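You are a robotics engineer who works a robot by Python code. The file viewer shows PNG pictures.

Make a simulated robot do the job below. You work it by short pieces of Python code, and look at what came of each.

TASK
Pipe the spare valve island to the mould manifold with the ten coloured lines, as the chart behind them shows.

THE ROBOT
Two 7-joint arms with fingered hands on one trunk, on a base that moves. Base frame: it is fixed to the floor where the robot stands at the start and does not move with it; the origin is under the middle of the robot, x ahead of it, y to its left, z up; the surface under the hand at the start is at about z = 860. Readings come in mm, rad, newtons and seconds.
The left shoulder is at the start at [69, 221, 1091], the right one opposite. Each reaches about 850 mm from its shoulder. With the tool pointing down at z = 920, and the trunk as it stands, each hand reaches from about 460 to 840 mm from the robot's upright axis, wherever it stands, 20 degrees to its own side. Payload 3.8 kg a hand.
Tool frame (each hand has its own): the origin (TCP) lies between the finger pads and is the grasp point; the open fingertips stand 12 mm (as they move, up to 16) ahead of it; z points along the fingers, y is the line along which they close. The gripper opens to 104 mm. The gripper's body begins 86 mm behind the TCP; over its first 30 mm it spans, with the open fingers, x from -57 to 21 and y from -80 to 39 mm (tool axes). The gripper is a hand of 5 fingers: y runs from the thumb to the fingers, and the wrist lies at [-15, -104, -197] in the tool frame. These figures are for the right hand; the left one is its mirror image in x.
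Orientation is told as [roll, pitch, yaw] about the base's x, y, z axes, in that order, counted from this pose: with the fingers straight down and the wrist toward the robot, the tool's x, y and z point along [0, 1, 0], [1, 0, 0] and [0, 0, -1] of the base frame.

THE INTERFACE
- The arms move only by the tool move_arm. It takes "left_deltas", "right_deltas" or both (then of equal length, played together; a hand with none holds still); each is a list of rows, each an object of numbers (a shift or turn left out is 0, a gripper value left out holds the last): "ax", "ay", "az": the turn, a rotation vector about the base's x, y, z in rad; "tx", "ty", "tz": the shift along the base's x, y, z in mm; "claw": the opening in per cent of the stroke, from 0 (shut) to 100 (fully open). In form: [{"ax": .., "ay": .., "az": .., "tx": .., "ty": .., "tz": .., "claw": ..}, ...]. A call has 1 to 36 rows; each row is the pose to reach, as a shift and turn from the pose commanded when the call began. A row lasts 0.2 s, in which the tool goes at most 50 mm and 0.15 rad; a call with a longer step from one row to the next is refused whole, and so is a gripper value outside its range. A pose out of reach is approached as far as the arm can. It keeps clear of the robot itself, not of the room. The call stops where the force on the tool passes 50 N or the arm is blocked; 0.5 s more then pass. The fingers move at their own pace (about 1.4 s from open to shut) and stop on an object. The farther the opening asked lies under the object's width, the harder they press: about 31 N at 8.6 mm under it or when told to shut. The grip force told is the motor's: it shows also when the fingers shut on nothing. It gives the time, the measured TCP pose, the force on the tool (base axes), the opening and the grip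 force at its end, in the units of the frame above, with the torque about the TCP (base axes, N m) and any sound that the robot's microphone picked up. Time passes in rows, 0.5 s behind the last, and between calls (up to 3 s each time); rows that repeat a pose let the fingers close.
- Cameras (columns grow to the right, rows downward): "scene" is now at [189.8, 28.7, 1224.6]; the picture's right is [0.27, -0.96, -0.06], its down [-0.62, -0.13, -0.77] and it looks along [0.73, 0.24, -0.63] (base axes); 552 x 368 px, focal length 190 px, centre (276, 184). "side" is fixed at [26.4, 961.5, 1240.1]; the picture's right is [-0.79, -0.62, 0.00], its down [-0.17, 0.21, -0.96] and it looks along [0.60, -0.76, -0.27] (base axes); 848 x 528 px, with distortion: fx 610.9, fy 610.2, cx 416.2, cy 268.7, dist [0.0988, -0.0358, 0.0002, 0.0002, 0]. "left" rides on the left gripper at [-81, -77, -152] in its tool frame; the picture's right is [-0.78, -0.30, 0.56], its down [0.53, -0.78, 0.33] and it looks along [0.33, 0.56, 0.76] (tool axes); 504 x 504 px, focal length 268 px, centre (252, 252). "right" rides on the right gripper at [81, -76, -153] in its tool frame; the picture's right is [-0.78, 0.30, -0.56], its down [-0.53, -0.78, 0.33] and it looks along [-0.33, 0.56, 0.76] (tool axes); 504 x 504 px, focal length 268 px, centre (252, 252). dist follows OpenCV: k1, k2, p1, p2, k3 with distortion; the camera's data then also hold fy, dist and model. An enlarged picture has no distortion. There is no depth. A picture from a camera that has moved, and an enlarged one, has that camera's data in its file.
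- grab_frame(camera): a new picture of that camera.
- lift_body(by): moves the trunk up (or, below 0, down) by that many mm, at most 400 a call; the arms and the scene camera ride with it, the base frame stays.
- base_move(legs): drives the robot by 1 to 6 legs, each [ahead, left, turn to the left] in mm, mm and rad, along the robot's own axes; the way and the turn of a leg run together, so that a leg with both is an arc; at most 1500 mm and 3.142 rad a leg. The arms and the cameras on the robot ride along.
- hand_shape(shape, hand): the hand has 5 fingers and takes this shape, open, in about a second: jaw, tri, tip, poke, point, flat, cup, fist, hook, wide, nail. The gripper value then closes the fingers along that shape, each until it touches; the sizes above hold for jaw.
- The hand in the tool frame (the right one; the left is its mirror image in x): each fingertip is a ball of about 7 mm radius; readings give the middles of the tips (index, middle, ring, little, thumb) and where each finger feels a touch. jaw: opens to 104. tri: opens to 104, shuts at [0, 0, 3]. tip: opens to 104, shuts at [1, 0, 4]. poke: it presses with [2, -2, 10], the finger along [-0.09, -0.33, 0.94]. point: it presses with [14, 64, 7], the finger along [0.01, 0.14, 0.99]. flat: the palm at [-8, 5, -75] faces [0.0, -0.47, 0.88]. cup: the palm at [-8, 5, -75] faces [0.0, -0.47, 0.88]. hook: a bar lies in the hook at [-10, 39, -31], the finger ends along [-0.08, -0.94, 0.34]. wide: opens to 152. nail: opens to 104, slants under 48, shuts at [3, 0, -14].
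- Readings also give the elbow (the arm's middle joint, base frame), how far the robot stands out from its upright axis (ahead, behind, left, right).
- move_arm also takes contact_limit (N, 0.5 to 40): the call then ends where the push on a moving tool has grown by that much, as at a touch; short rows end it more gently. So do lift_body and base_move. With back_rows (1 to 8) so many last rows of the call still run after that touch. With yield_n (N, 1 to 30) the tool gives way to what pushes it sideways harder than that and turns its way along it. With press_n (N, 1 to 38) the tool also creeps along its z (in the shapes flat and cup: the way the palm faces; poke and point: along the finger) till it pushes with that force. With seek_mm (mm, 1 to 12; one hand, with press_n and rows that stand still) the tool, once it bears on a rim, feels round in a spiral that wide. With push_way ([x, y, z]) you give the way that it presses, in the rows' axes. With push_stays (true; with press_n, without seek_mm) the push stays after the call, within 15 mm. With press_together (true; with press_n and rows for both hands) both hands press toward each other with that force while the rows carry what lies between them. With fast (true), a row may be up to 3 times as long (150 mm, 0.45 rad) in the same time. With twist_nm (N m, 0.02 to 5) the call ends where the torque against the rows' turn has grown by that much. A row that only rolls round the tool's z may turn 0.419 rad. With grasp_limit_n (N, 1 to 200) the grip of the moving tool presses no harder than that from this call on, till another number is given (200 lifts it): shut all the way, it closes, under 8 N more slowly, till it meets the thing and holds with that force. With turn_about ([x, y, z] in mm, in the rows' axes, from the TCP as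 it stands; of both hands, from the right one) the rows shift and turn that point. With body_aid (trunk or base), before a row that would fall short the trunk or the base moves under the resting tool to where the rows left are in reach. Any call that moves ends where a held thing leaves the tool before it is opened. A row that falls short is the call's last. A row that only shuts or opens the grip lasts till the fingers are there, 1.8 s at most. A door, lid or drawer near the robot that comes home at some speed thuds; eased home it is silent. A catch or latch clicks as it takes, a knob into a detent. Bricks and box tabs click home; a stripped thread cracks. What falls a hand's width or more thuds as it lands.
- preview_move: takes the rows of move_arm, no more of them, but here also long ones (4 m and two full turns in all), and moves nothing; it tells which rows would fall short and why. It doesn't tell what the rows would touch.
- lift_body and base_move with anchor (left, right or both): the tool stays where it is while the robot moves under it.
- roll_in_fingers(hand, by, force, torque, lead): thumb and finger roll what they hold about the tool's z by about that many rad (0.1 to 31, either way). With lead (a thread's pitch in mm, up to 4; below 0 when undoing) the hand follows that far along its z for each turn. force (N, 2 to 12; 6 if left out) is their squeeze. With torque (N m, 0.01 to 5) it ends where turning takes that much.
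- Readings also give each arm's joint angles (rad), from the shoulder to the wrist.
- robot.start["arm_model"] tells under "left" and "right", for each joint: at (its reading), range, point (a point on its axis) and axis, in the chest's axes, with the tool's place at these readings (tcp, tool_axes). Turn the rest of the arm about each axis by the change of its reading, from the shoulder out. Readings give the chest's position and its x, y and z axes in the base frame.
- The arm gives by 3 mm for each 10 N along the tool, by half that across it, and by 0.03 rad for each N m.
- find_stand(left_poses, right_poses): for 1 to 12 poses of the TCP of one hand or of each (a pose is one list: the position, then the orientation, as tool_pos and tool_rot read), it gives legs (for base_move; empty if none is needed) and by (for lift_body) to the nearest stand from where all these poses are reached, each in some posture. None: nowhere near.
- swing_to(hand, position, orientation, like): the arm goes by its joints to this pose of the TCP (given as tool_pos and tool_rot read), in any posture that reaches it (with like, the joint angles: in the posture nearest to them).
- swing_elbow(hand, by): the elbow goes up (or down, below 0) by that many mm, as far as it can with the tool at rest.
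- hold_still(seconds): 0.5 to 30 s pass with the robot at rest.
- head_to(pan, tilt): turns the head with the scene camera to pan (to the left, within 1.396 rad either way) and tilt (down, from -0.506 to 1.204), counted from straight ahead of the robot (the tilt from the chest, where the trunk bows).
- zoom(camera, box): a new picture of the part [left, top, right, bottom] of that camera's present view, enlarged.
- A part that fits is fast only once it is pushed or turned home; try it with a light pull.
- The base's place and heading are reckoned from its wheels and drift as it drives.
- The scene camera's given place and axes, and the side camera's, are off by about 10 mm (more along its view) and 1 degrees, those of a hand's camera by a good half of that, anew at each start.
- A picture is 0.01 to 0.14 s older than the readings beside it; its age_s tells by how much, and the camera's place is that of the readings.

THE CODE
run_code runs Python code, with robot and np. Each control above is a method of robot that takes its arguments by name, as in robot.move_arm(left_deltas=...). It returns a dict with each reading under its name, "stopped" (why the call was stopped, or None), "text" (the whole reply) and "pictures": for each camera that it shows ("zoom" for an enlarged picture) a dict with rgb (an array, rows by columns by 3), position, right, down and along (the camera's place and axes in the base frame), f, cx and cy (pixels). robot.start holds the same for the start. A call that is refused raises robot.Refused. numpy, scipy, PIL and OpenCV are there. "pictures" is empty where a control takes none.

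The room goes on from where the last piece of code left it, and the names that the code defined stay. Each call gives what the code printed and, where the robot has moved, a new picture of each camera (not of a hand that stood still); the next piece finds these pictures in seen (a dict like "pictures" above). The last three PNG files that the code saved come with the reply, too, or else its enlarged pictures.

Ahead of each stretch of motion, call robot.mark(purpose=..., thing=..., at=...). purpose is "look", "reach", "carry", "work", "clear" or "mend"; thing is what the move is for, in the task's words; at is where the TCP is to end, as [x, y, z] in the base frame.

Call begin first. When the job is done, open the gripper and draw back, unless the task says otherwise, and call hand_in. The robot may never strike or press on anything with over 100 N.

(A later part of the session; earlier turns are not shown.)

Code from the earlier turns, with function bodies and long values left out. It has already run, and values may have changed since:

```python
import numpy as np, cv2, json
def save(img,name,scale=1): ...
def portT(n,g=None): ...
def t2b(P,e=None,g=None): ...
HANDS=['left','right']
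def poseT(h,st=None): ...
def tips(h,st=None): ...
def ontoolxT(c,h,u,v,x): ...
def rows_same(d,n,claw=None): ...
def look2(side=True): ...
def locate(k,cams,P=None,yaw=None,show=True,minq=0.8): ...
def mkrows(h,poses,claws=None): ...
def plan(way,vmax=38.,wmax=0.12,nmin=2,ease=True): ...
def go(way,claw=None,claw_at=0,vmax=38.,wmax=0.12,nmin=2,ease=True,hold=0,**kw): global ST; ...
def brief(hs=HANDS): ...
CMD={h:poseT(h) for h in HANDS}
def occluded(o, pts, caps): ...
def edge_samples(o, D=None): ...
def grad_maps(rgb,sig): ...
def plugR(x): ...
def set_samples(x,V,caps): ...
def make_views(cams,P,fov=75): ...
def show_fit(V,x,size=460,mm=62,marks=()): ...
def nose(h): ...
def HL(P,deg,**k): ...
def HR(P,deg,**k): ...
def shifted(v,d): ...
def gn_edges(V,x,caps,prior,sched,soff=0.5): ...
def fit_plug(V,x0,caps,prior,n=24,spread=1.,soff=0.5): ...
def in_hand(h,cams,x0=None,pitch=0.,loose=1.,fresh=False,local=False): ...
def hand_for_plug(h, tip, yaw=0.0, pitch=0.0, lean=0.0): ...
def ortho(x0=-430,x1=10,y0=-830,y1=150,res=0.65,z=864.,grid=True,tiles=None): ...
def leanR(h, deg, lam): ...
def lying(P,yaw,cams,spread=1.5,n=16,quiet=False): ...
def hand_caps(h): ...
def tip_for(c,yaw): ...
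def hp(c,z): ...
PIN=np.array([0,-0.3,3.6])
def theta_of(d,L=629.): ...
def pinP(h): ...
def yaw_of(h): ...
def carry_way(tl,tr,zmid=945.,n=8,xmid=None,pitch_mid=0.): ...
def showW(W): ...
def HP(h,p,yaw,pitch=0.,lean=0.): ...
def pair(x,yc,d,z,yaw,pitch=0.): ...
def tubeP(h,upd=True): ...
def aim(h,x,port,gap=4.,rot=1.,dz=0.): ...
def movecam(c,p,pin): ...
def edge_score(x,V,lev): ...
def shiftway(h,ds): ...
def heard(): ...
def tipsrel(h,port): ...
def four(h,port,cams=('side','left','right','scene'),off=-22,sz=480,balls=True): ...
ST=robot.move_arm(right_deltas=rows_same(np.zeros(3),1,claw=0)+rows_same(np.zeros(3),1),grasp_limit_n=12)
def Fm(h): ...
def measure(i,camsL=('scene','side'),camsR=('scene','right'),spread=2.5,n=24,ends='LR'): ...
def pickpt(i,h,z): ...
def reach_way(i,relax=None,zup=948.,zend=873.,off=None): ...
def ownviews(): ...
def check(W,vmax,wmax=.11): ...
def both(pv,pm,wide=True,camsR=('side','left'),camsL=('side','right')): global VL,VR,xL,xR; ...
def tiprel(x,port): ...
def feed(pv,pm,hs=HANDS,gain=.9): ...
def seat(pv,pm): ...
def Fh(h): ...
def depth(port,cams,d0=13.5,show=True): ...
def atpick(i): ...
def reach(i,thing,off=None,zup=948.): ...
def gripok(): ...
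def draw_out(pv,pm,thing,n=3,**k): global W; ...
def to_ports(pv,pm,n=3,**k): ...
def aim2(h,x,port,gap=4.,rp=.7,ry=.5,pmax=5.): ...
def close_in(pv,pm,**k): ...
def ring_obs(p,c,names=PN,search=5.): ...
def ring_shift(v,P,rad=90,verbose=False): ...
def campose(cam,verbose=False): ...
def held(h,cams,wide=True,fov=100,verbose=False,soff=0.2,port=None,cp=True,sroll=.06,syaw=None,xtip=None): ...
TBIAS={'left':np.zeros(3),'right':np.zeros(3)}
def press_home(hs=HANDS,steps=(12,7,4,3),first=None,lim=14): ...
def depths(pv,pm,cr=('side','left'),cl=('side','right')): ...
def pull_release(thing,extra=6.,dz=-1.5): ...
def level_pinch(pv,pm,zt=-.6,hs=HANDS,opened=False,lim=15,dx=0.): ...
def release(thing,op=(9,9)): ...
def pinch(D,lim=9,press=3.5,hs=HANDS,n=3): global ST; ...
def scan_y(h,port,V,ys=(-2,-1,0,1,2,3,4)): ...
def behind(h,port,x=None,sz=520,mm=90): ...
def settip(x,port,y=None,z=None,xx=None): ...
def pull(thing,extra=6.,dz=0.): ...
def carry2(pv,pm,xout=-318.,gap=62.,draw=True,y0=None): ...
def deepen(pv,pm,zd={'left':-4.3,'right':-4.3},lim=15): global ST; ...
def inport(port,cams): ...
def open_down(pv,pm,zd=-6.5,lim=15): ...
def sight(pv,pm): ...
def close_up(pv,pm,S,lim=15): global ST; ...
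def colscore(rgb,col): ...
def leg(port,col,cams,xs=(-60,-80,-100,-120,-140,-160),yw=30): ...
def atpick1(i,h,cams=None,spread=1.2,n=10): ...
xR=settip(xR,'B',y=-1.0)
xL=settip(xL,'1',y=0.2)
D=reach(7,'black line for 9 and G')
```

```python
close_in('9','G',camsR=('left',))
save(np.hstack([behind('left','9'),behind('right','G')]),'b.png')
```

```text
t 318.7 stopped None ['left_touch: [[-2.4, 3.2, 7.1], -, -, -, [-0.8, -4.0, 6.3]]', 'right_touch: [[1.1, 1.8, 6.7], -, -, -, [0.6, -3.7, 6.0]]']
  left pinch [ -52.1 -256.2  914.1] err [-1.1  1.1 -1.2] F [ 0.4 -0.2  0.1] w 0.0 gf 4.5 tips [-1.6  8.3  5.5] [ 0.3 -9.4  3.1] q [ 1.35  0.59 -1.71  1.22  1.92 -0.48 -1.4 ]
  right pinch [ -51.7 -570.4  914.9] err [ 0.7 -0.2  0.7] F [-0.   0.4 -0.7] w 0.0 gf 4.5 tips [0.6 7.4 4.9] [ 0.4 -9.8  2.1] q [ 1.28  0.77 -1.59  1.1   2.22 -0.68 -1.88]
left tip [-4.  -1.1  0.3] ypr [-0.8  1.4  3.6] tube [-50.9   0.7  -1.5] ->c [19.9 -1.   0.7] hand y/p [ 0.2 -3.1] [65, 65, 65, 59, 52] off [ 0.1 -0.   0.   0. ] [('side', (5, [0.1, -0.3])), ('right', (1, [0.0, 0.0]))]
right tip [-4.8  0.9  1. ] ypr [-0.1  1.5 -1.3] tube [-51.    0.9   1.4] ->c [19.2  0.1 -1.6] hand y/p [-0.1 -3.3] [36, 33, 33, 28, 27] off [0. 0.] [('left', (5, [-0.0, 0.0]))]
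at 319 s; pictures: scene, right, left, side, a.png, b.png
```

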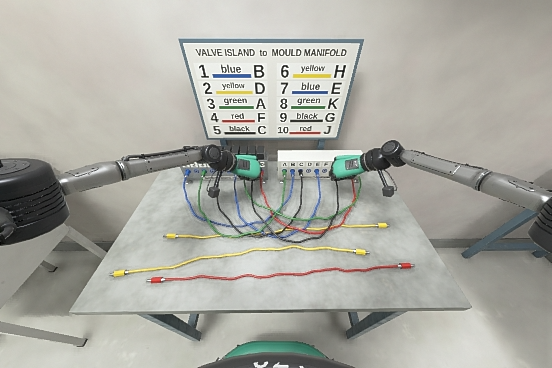

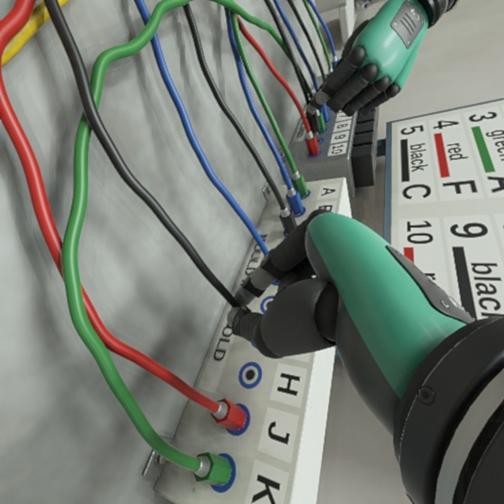

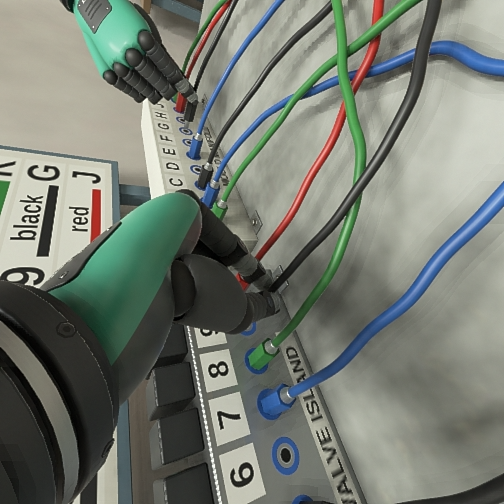

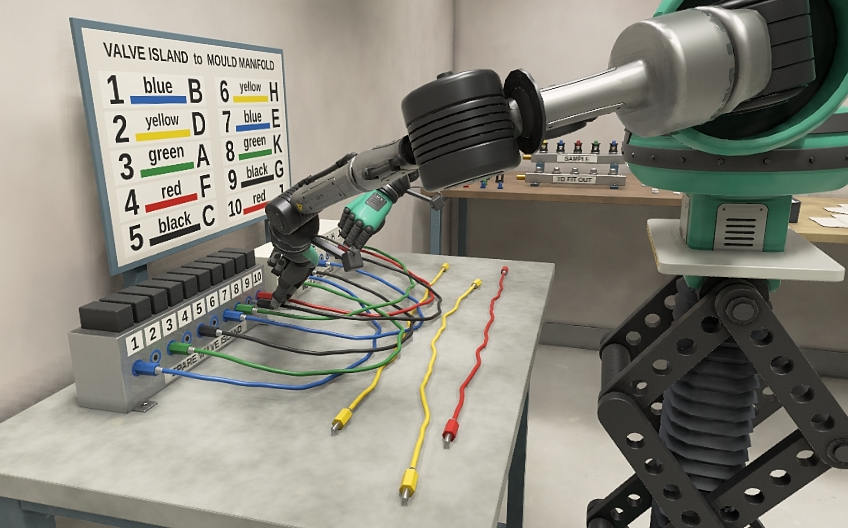

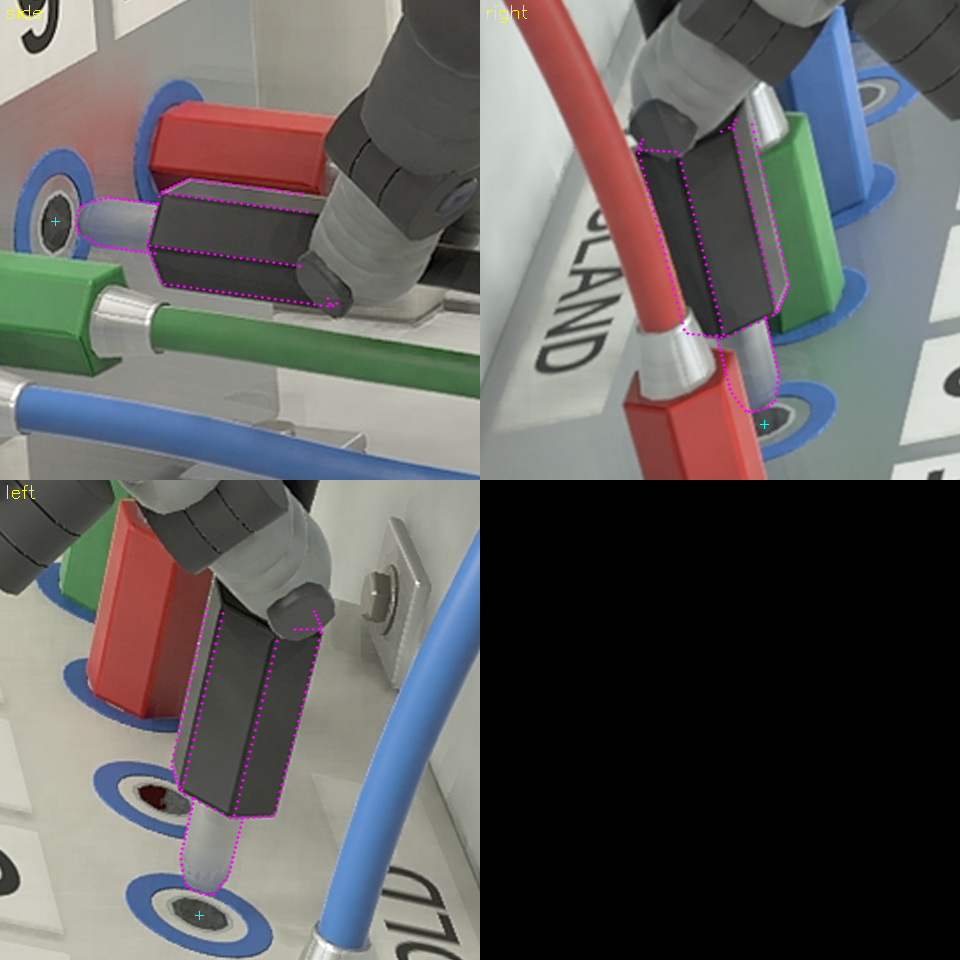

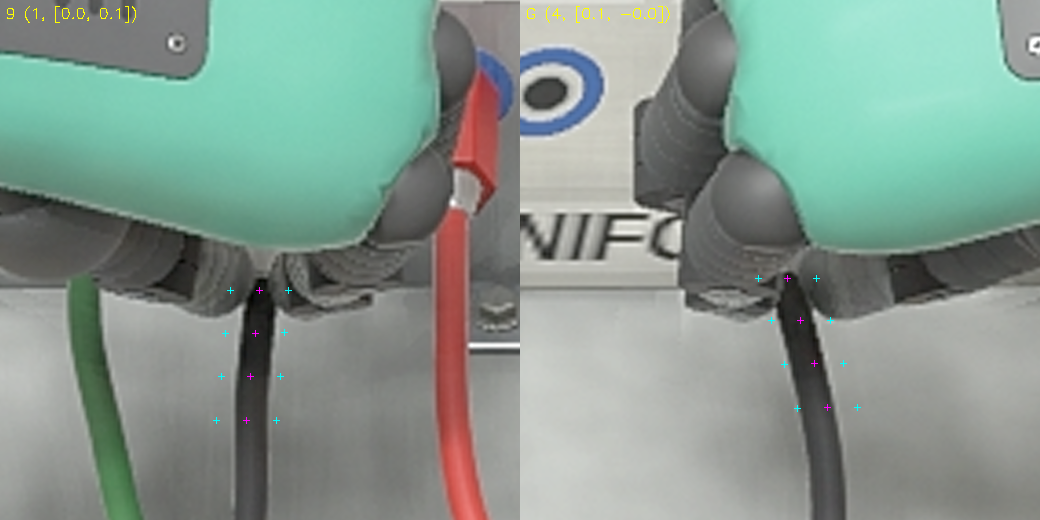

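```python
xR=settip(xR,'G',y=-0.1);xL=settip(xL,'9',y=-0.7)
robot.mark(purpose='work',thing='black line into ports 9 and G',at=t2b(CMD['left'][0]+[17,0,0]).tolist())
feed('9','G');seat('9','G')
```

```text
t 320.7 stopped stopped in row 7 (right hand): the force on the tool changed by as much as was asked; the commanded pose now lies on the row's line, as far along as the tool got ['left_touch: [[-1.1, 2.7, 7.5], -, -, -, [-0.2, -4.3, 7.8]]', 'right_touch: [[1.1, 2.9, 5.3], -, -, -, [1.1, -4.7, 6.3]]', "stopped in row 7 (right hand): the force on the tool changed by as much as was asked; the commanded pose now lies on the row's line, as far along as the tool got"]
  left pinch [ -42.1 -256.   913.4] err [0. 0. 0.] F [1.  0.  0.1] w 0.0 gf 5.0 tips [-1.4  8.4  5.4] [ 0.3 -9.4  3.1] q [ 1.33  0.56 -1.68  1.16  1.94 -0.5  -1.45]
  right pinch [ -41.5 -570.4  911.7] err [0. 0. 0.] F [ 1.5 -0.6  0.8] w 0.0 gf 7.3 tips [0.6 7.4 4.9] [ 1.2 -9.4  2.5] q [ 1.27  0.73 -1.57  1.02  2.22 -0.71 -1.91]
left depth by travel 6.0 [10.   0.2 -0.7]
right depth by travel 5.3 [10.1 -0.1 -3.2]
left pads [[-43.4, -8.5, 0.0], [-43.3, 9.3, 3.0]]
right pads [[-42.0, 8.3, -0.2], [-43.8, -8.5, 1.6]]
at 321 s; pictures: scene, right, left, side, a.png
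```

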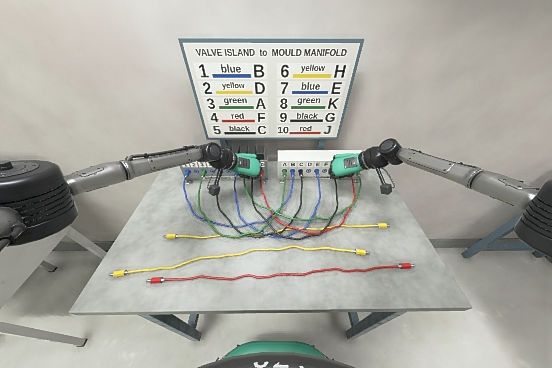

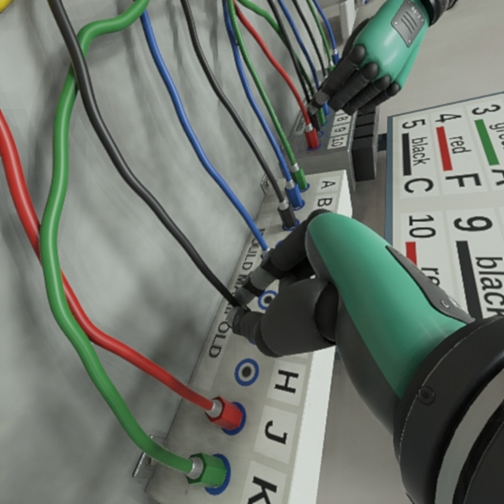

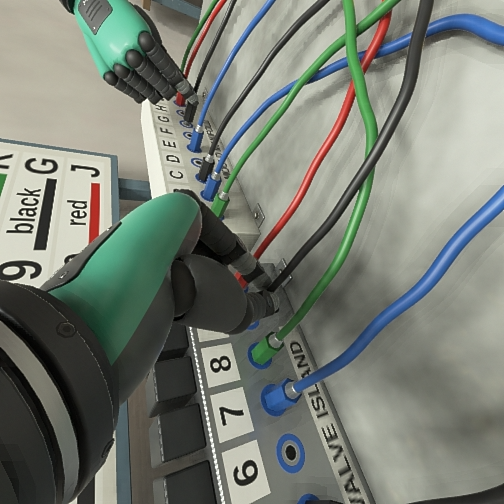

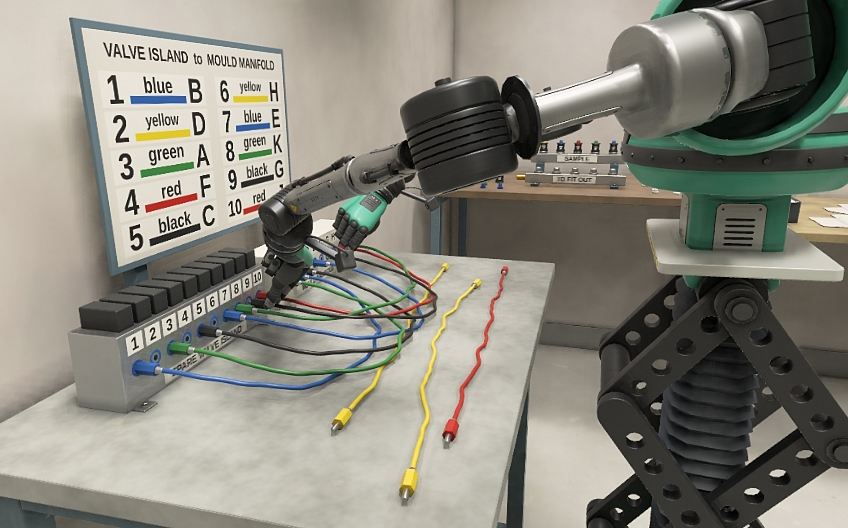

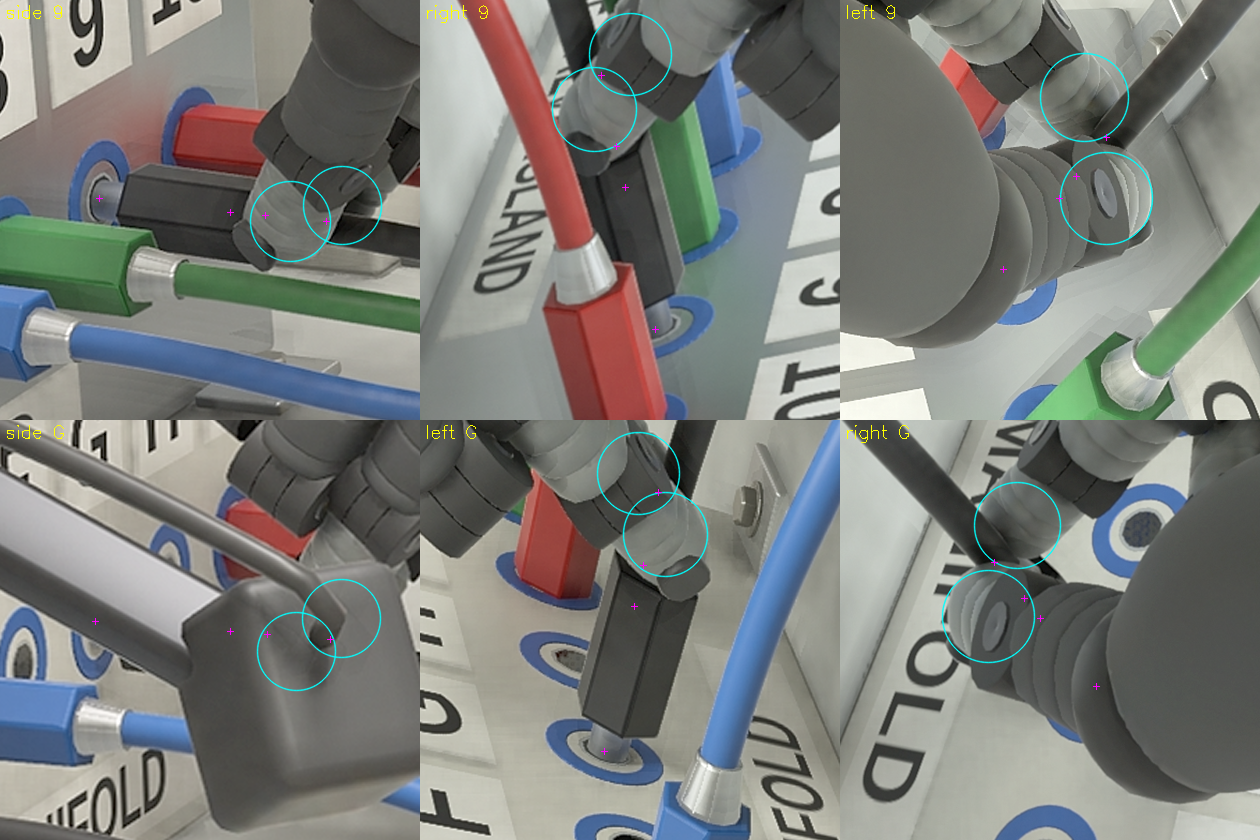

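```python
CAMS={'left':['side','right'],'right':['side','left']}
def sight(pv,pm,hs=HANDS,cams=None):
    out={};ims=[];cams={**CAMS,**(cams or {})}
    for h,p in(('left',pv),('right',pm)):
        if h not in hs: continue
        x,V=inport(p,list(cams[h]));m=tipsrel(h,p).mean(0)+TBIAS[h];a=plugR(x)[:,0];q=x[:3]-portT(p);t=q+a*((m[0]-q[0])/a[0]);t[2]-=.3
        out[h]=(t-m,t);print(h,'tube at pads',np.round(t,1),'pads',np.round(m,1));ims.append(show_fit(V,x,mm=70,size=420,marks=list(tipsrel(h,p)+portT(p)+TBIAS[h])))
    w=max(i.shape[1] for i in ims);save(np.vstack([np.pad(q,((0,0),(0,w-q.shape[1]),(0,0))) for q in ims]),'a.png');return out
def open_down(pv,pm,zd=-6.,lim=15,hs=HANDS,cams=None):
    W={}
    for h,p in(('left',pv),('right',pm)):
        if h not in hs: continue
        m=tipsrel(h,p).mean(0)+TBIAS[h]*[0,1,1];d=np.array([float(np.clip(-43.-m[0]-TBIAS[h][0],-1,2)),-np.clip(m[1],-1.5,1.5)*.5,zd-m[2]]);print(h,'pads mid',np.round(m,1),'shift',np.round(d,1))
        W.update(shiftway(h,[(-.2,0,-.3),d]))
    go(W,claw={h:7 for h in hs},vmax=[1,4],nmin=3,grasp_limit_n=lim)
    return sight(pv,pm,cams=cams)
def close_up(pv,pm,S,lim=15,hs=HANDS,dz=-.8):
    global ST
    a={};up={}
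    for h in hs:
        e,t=S[h];e=np.array([0,np.clip(e[1],-2,2)*.5,np.clip(e[2]+dz,-3,3)]);u=e+[.5,-np.clip(t[1],-2,2)*.5,-t[2]-.4];up[h]=u
        a[h+'_deltas']=rows_same(e,1)+rows_same(e,2,claw=0)+rows_same(.5*(e+u),1)+rows_same(u,1)
    ST=robot.move_arm(**a,grasp_limit_n=lim)
    for h in hs: CMD[h]=(CMD[h][0]+up[h],CMD[h][1])
    for h,p in(('left',pv),('right',pm)): print(h,np.round(Fh(h),1),ST[h+'_gripper_force'],np.round(tipsrel(h,p),1).tolist(),'mid',np.round(tipsrel(h,p).mean(0)+TBIAS[h],1),ST.get(h+'_touch'))
    save(np.vstack([four('left',pv,('side','right','left'),sz=420),four('right',pm,('side','left','right'),sz=420)]),'b.png')
S=open_down('9','G',hs=['left'],cams={'right':['left']})
```

```text
left pads mid [-43.4   0.4   0.7] shift [ 0.4 -0.2 -6.7]
9 tip [6.3 0.  0.1] ypr [0.2 2.4 3.7] 42
left tube at pads [-43.7  -0.2  -2.3] pads [-43.7   0.6  -5.3]
G tip [6.8 0.1 0.1] ypr [-0.2  3.1  3.9] 41
right tube at pads [-42.    0.3  -2.8] pads [-42.   -0.3   0.7]
at 322 s; pictures: scene, left, side, a.png
```

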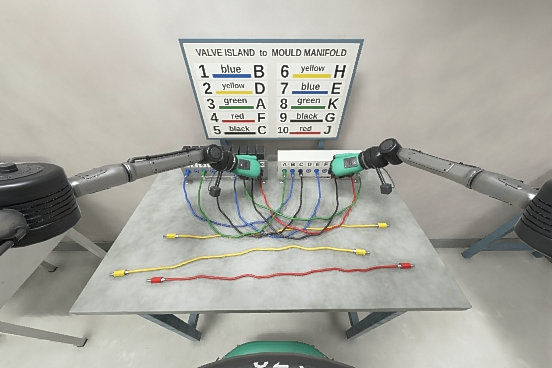

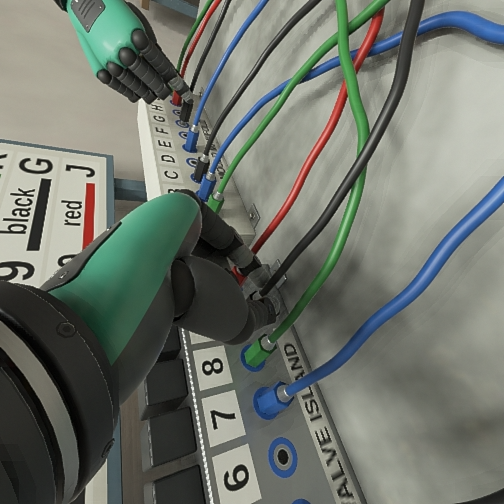

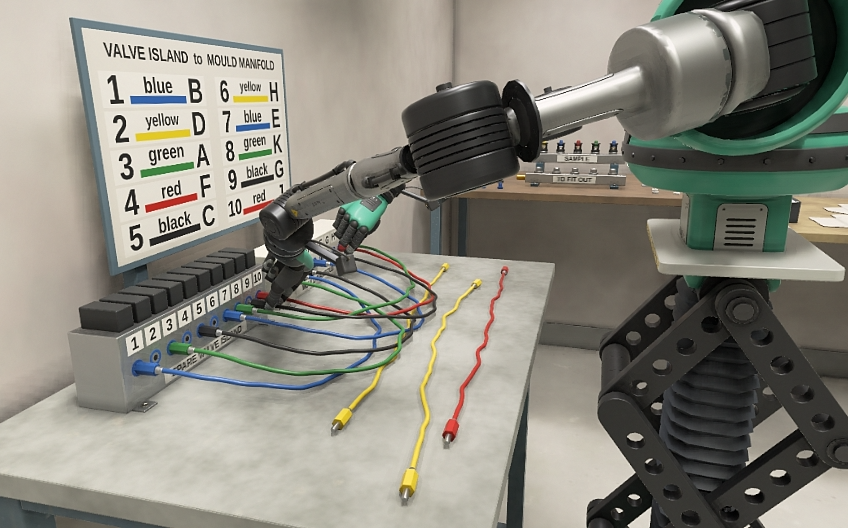

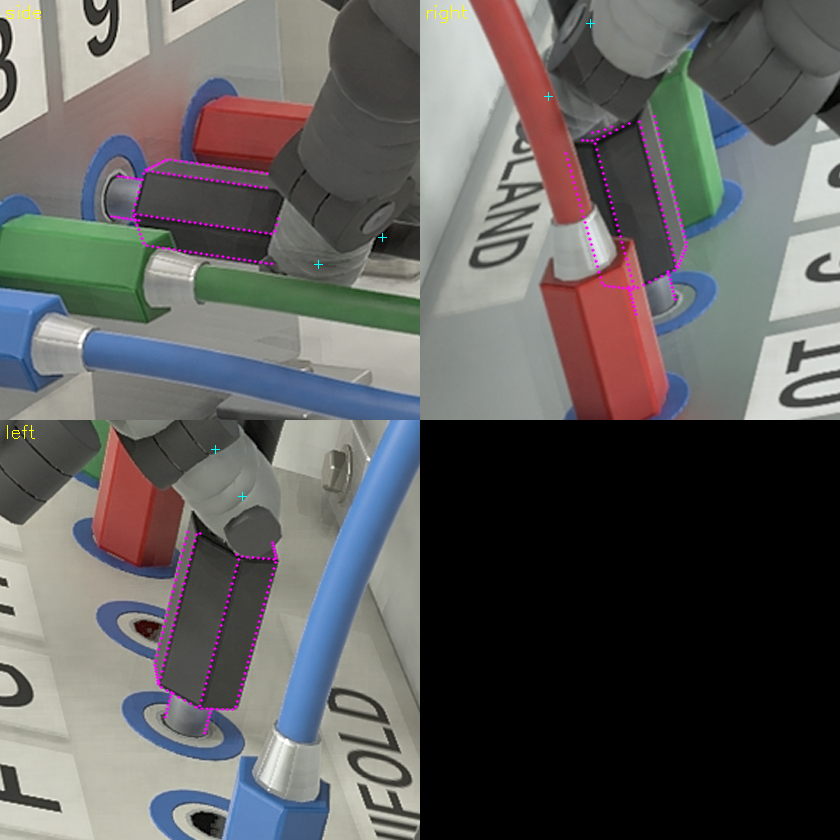

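```python
eL=np.array([0,-.4,2.0]);uL=eL+[.5,.1,1.9]
eR=np.array([-.6,.3,-5.8]);uR=eR+[.5,-.1,3.2]
L=rows_same(eL*.3,1)+rows_same(eL*.7,1)+rows_same(eL,2)+rows_same(eL,2,claw=0)+rows_same(.5*(eL+uL),1)+rows_same(uL,1)
R_=rows_same(np.array([-.2,0,-.3]),1,claw=7)+rows_same(eR*.55,1)+rows_same(eR,2)+rows_same(eR,2,claw=0)+rows_same(.5*(eR+uR),1)+rows_same(uR,1)
ST=robot.move_arm(left_deltas=L,right_deltas=R_,grasp_limit_n=15)
CMD['left']=(CMD['left'][0]+uL,CMD['left'][1]);CMD['right']=(CMD['right'][0]+uR,CMD['right'][1])
for h,p in(('left','9'),('right','G')): print(h,np.round(Fh(h),1),ST[h+'_gripper_force'],np.round(tipsrel(h,p),1).tolist(),ST.get(h+'_touch'))
S=sight('9','G',cams={'right':['left']})
```

```text
left [-1.6 -0.3 -0.6] 9.6 [[-45.4, -7.8, -1.6], [-44.4, 10.0, 0.6]] [[0.0, 2.2, 5.9], None, None, None, [1.2, -5.0, 5.7]]
right [-2.8  0.3 -0.5] 14.7 [[-42.9, 8.9, 0.2], [-42.5, -7.7, 0.6]] [[-2.2, 3.2, 5.8], None, None, None, [-1.3, -4.4, 5.2]]
9 tip [ 6.5 -0.1 -0.1] ypr [-0.6  1.1  4. ] 48
left tube at pads [-44.9   0.4  -1.3] pads [-44.9   1.1  -1.3]
G tip [ 7.8  0.  -0.3] ypr [-0.6  1.8 11.4] 41
right tube at pads [-40.9   0.6  -2.1] pads [-40.9   0.9  -0.6]
at 325 s; pictures: scene, left, side, a.png
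```

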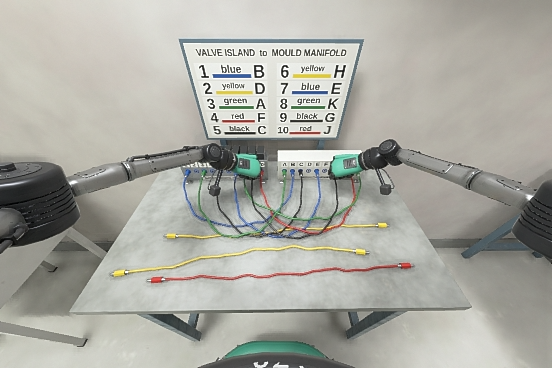

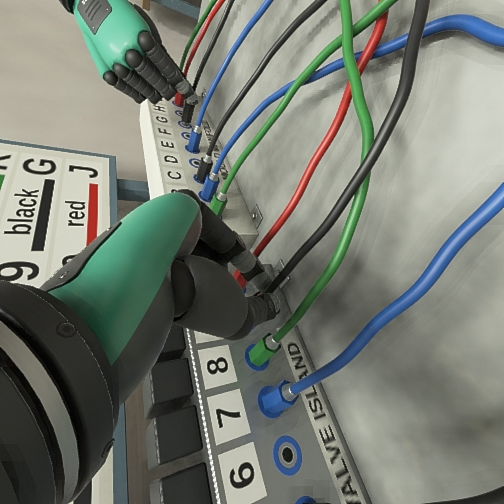

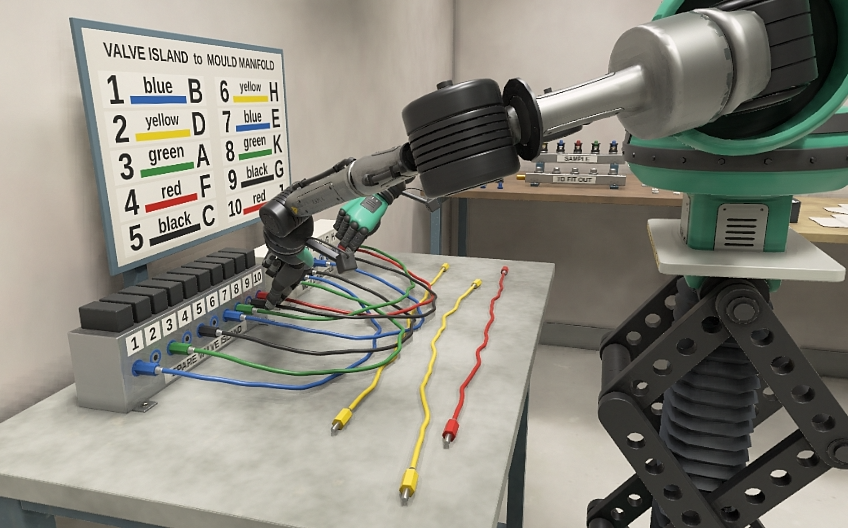

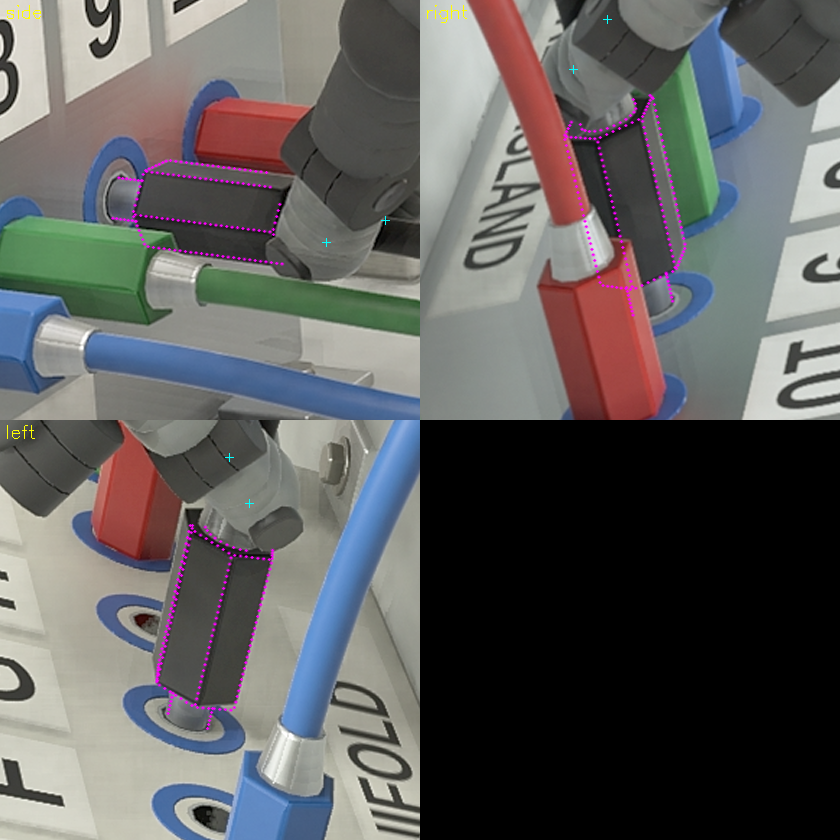

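```python
def press_home(hs=HANDS,steps=(11,7,4,3),first=None,lim=15):
    act=list(hs);corr={h:np.array(first[h] if first and h in first else (0,0),float) for h in hs};snaps=0;ff={'left':1,'right':-1}
    for k,dx in enumerate(steps):
        W={}
        for h in act:
            d=dx if k==0 else float(np.clip(min(dx,(22+Fh(h)[0])*.8),2,dx))
            W.update(shiftway(h,[(d,corr[h][0]+ff[h]*(1.1 if k==0 else .25),corr[h][1])]))
        go(W,vmax=3.5,ease=False,grasp_limit_n=lim);snaps+=sum(l.count('snap') for l in heard());s=''
        for h in list(act):
            F=Fh(h);c=.45*F[1:]*(np.abs(F[1:])>.7);corr[h]=np.clip(c,[-1.5,-1.5],[1.5,.7]);s+=f" | {h} F {np.round(F,1)} x {round((poseT(h)[0]+poseT(h)[1]@PIN)[0],1)} gf {ST[h+'_gripper_force']} tips {tips(h)[0]} {tips(h)[1]}"
            if -F[0]>(12. if snaps>=len(hs) else 19 if k==0 else 17) or np.abs(F[1:]).max()>4: act.remove(h)
        print(k,heard(),s)
        if not act: break
    return snaps
sn=press_home(first={'left':(-.5,.8),'right':(-.3,.6)})
print(sn);depths('9','G',cr=['left'])
```

```text
0 ['heard: snap']  | left F [-11.8   0.5   1.3] x -38.1 gf 15.7 tips [-2.6  6.2  4. ] [-1.4 -9.7  3. ] | right F [-9.1 -0.8  0.4] x -34.8 gf 14.8 tips [2.  6.  4.2] [ 1.2 -9.9  4.3]
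1 ['heard: snap']  | left F [-15.1  -0.5  -0.3] x -33.1 gf 14.8 tips [-2.6  6.2  4. ] [-1.4 -9.7  3. ] | right F [-15.8  -0.2  -0.6] x -34.3 gf 14.9 tips [1.8 6.8 4.3] [ 1.2 -9.9  4.3]
2
9 depth [13.9 -0.1 -0.1] ypr [-0.4 -0.4  5.5] 30 [('side', (5, [0.0, -0.2])), ('right', (2, [0.2, 0.0]))]
G depth [14.  -0.1 -0.4] ypr [-1.2 -0.  12. ] 46 [('left', (5, [-0.0, 0.0]))]
at 328 s; pictures: scene, right, left, side, b.png
```

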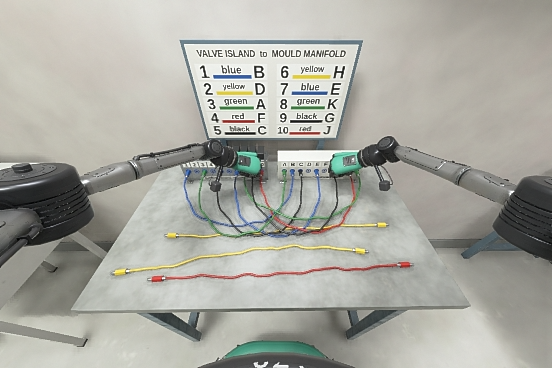

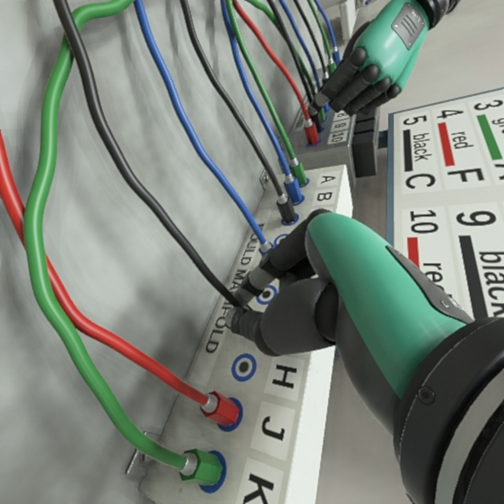

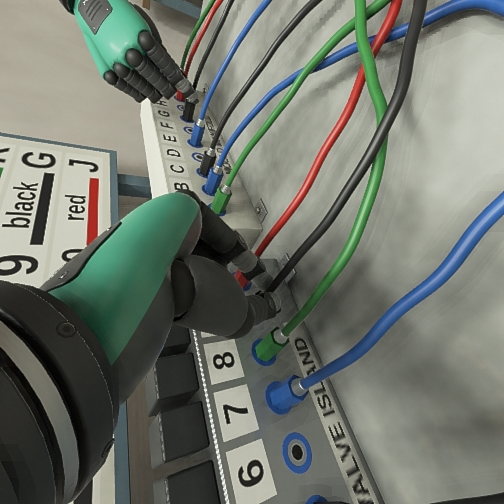

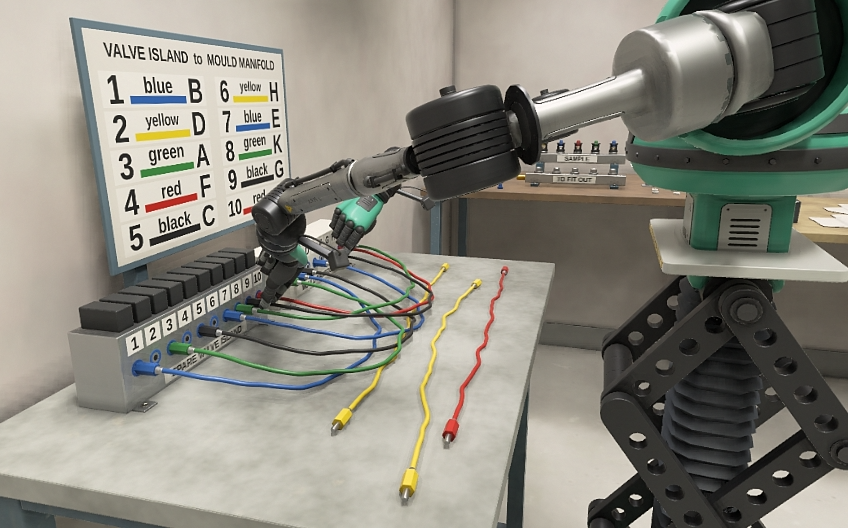

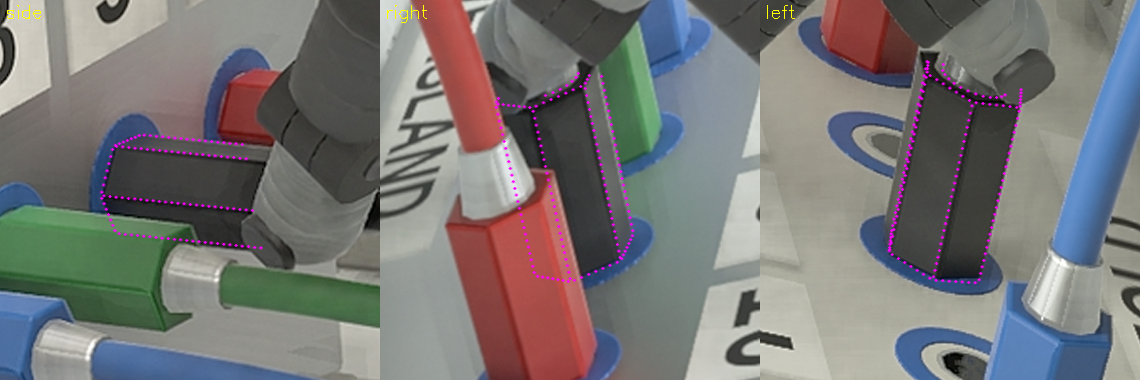

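```python
f=pull('black line at 9 and G',extra=10)
depths('9','G',cr=['left'])
save(ortho(),'a.png')
save(measure(6,camsR=('scene','side')),'c.png')
```

```text
pull [array([ 5.7,  0.2, -0.2]), array([ 6.3, -0.6, -0.1])] [18.2, 17.6] []
9 depth [14. -0. -0.] ypr [-0.2  0.   5.6] 48 [('side', (5, [0.0, -0.2])), ('right', (2, [0.1, 0.0]))]
G depth [13.9 -0.3  0.1] ypr [-2.   0.6  4.2] 51 [('left', (5, [-0.0, 0.0]))]
lying [-260.7  -18.8  867.1] [89.1 -0.2 -1.8] 76 [-0.1 -0.2  0.1 -0.3]
lying [-227.5 -691.1  867. ] [-88.8   0.3   1. ] 65 [-0.  -0.1  0.  -0.2]
at 329 s; pictures: scene, right, left, side, b.png, a.png, c.png
```

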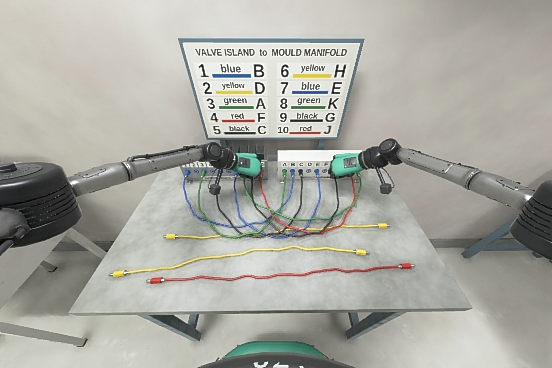

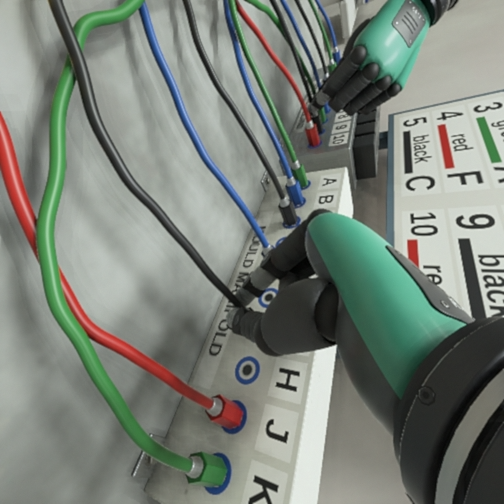

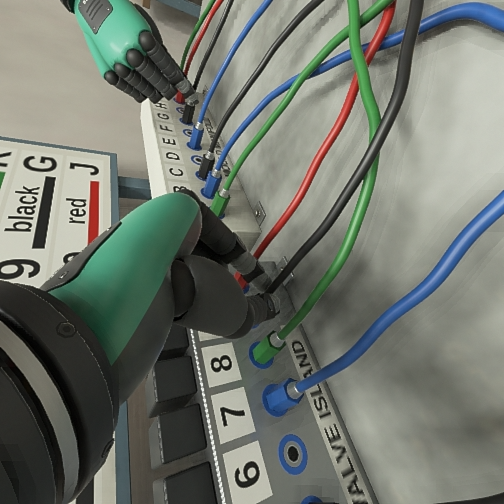

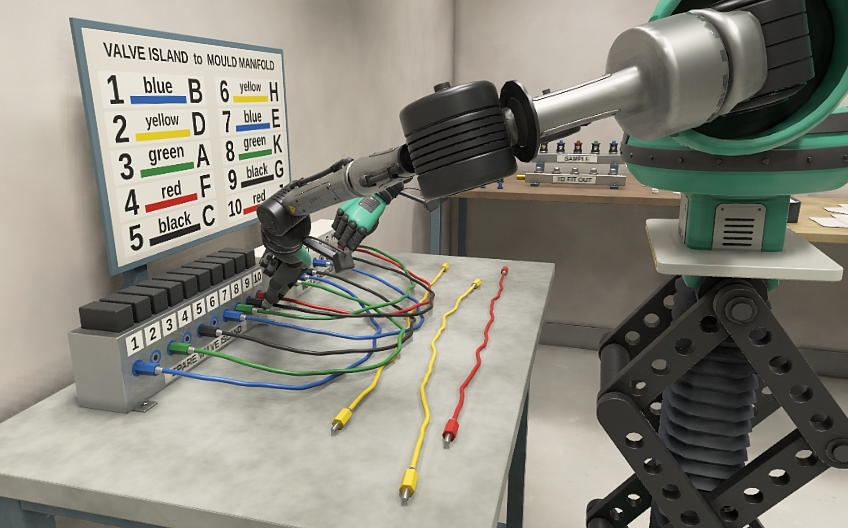

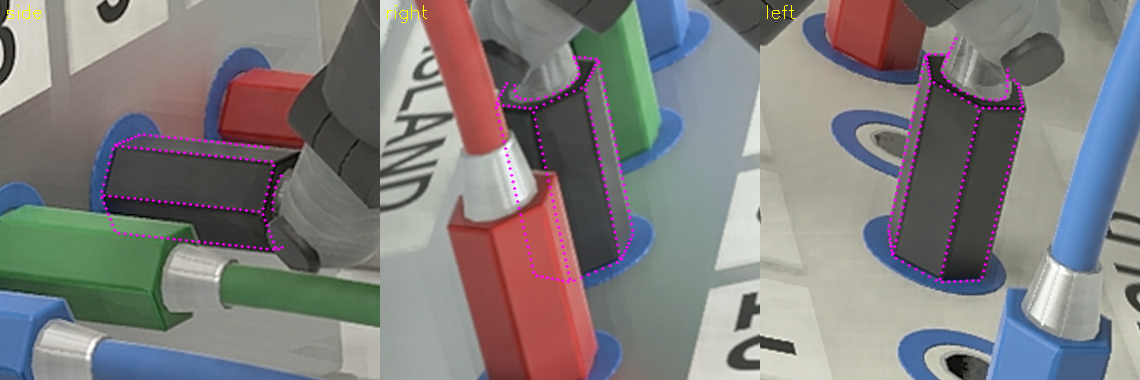

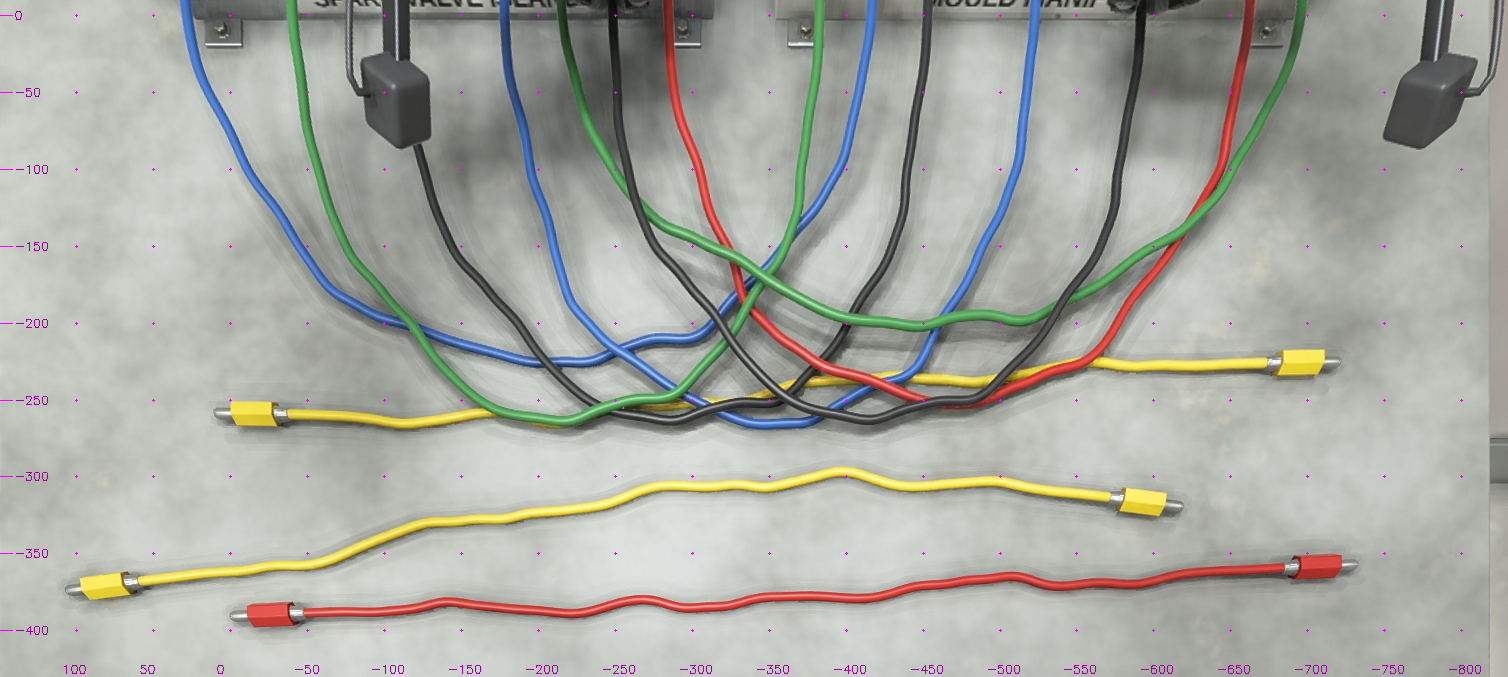

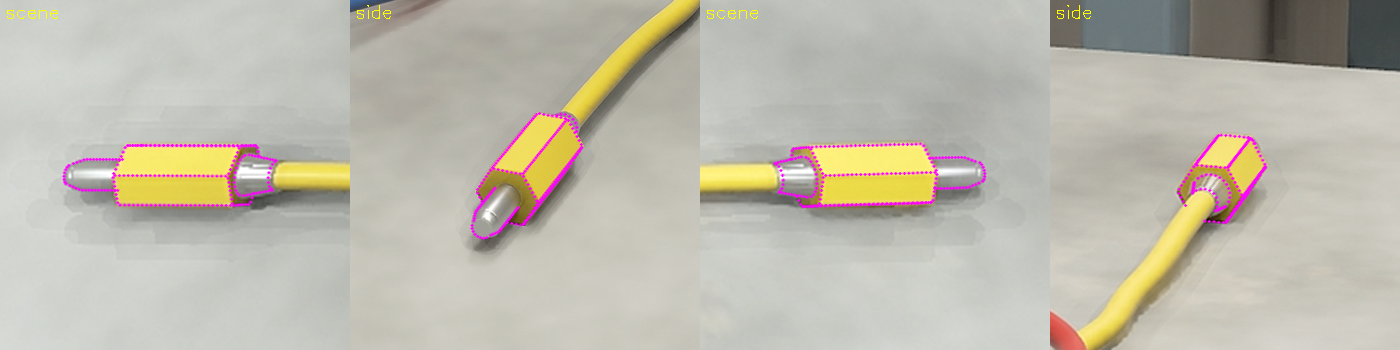

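```python
W=reach_way(6);check({h:W[h][1:] for h in W},[16,40,40,12],.13)
release('black line at 9 and G')
D=reach(6,'yellow line for 6 and H')
```

```text
21 rows
every row is in reach

t 334.7 stopped None []
  left pinch [-262.7  -41.1  873.7] err [-1.7 -1.7  0.8] F [-0.2  1.1  0.9] w 9.9 gf 0.1 tips [-0.8 12.   4.3] [ -0.2 -12.9   3.2] q [ 1.06  1.07 -1.7   2.07  0.18 -1.47  1.14]
  right pinch [-228.8 -669.8  872.5] err [-0.8  0.8 -0.4] F [-0.5 -0.8  0.3] w 8.6 gf 0.0 tips [ 0.6 11.9  3.9] [  0.9 -12.    2.5] q [ 1.16  1.05 -1.75  1.94  0.24 -1.33  1.08]
lying [-260.8  -19.   867. ] [89.4 -0.6 -1.4] 70 [ 0.1  0.2 -0.2 -0.4]
left to go [1.6 1.6] z 873.7 seen shift [-0.1 -0.2]
lying [-226.8 -690.2  866.8] [-91.3   0.1   0.7] 12 [ 0. -0.]
right to go [ 1.4 -0.3] z 872.5 seen shift [0.7 0.9]
at 335 s; pictures: scene, right, left, side, a.png
```

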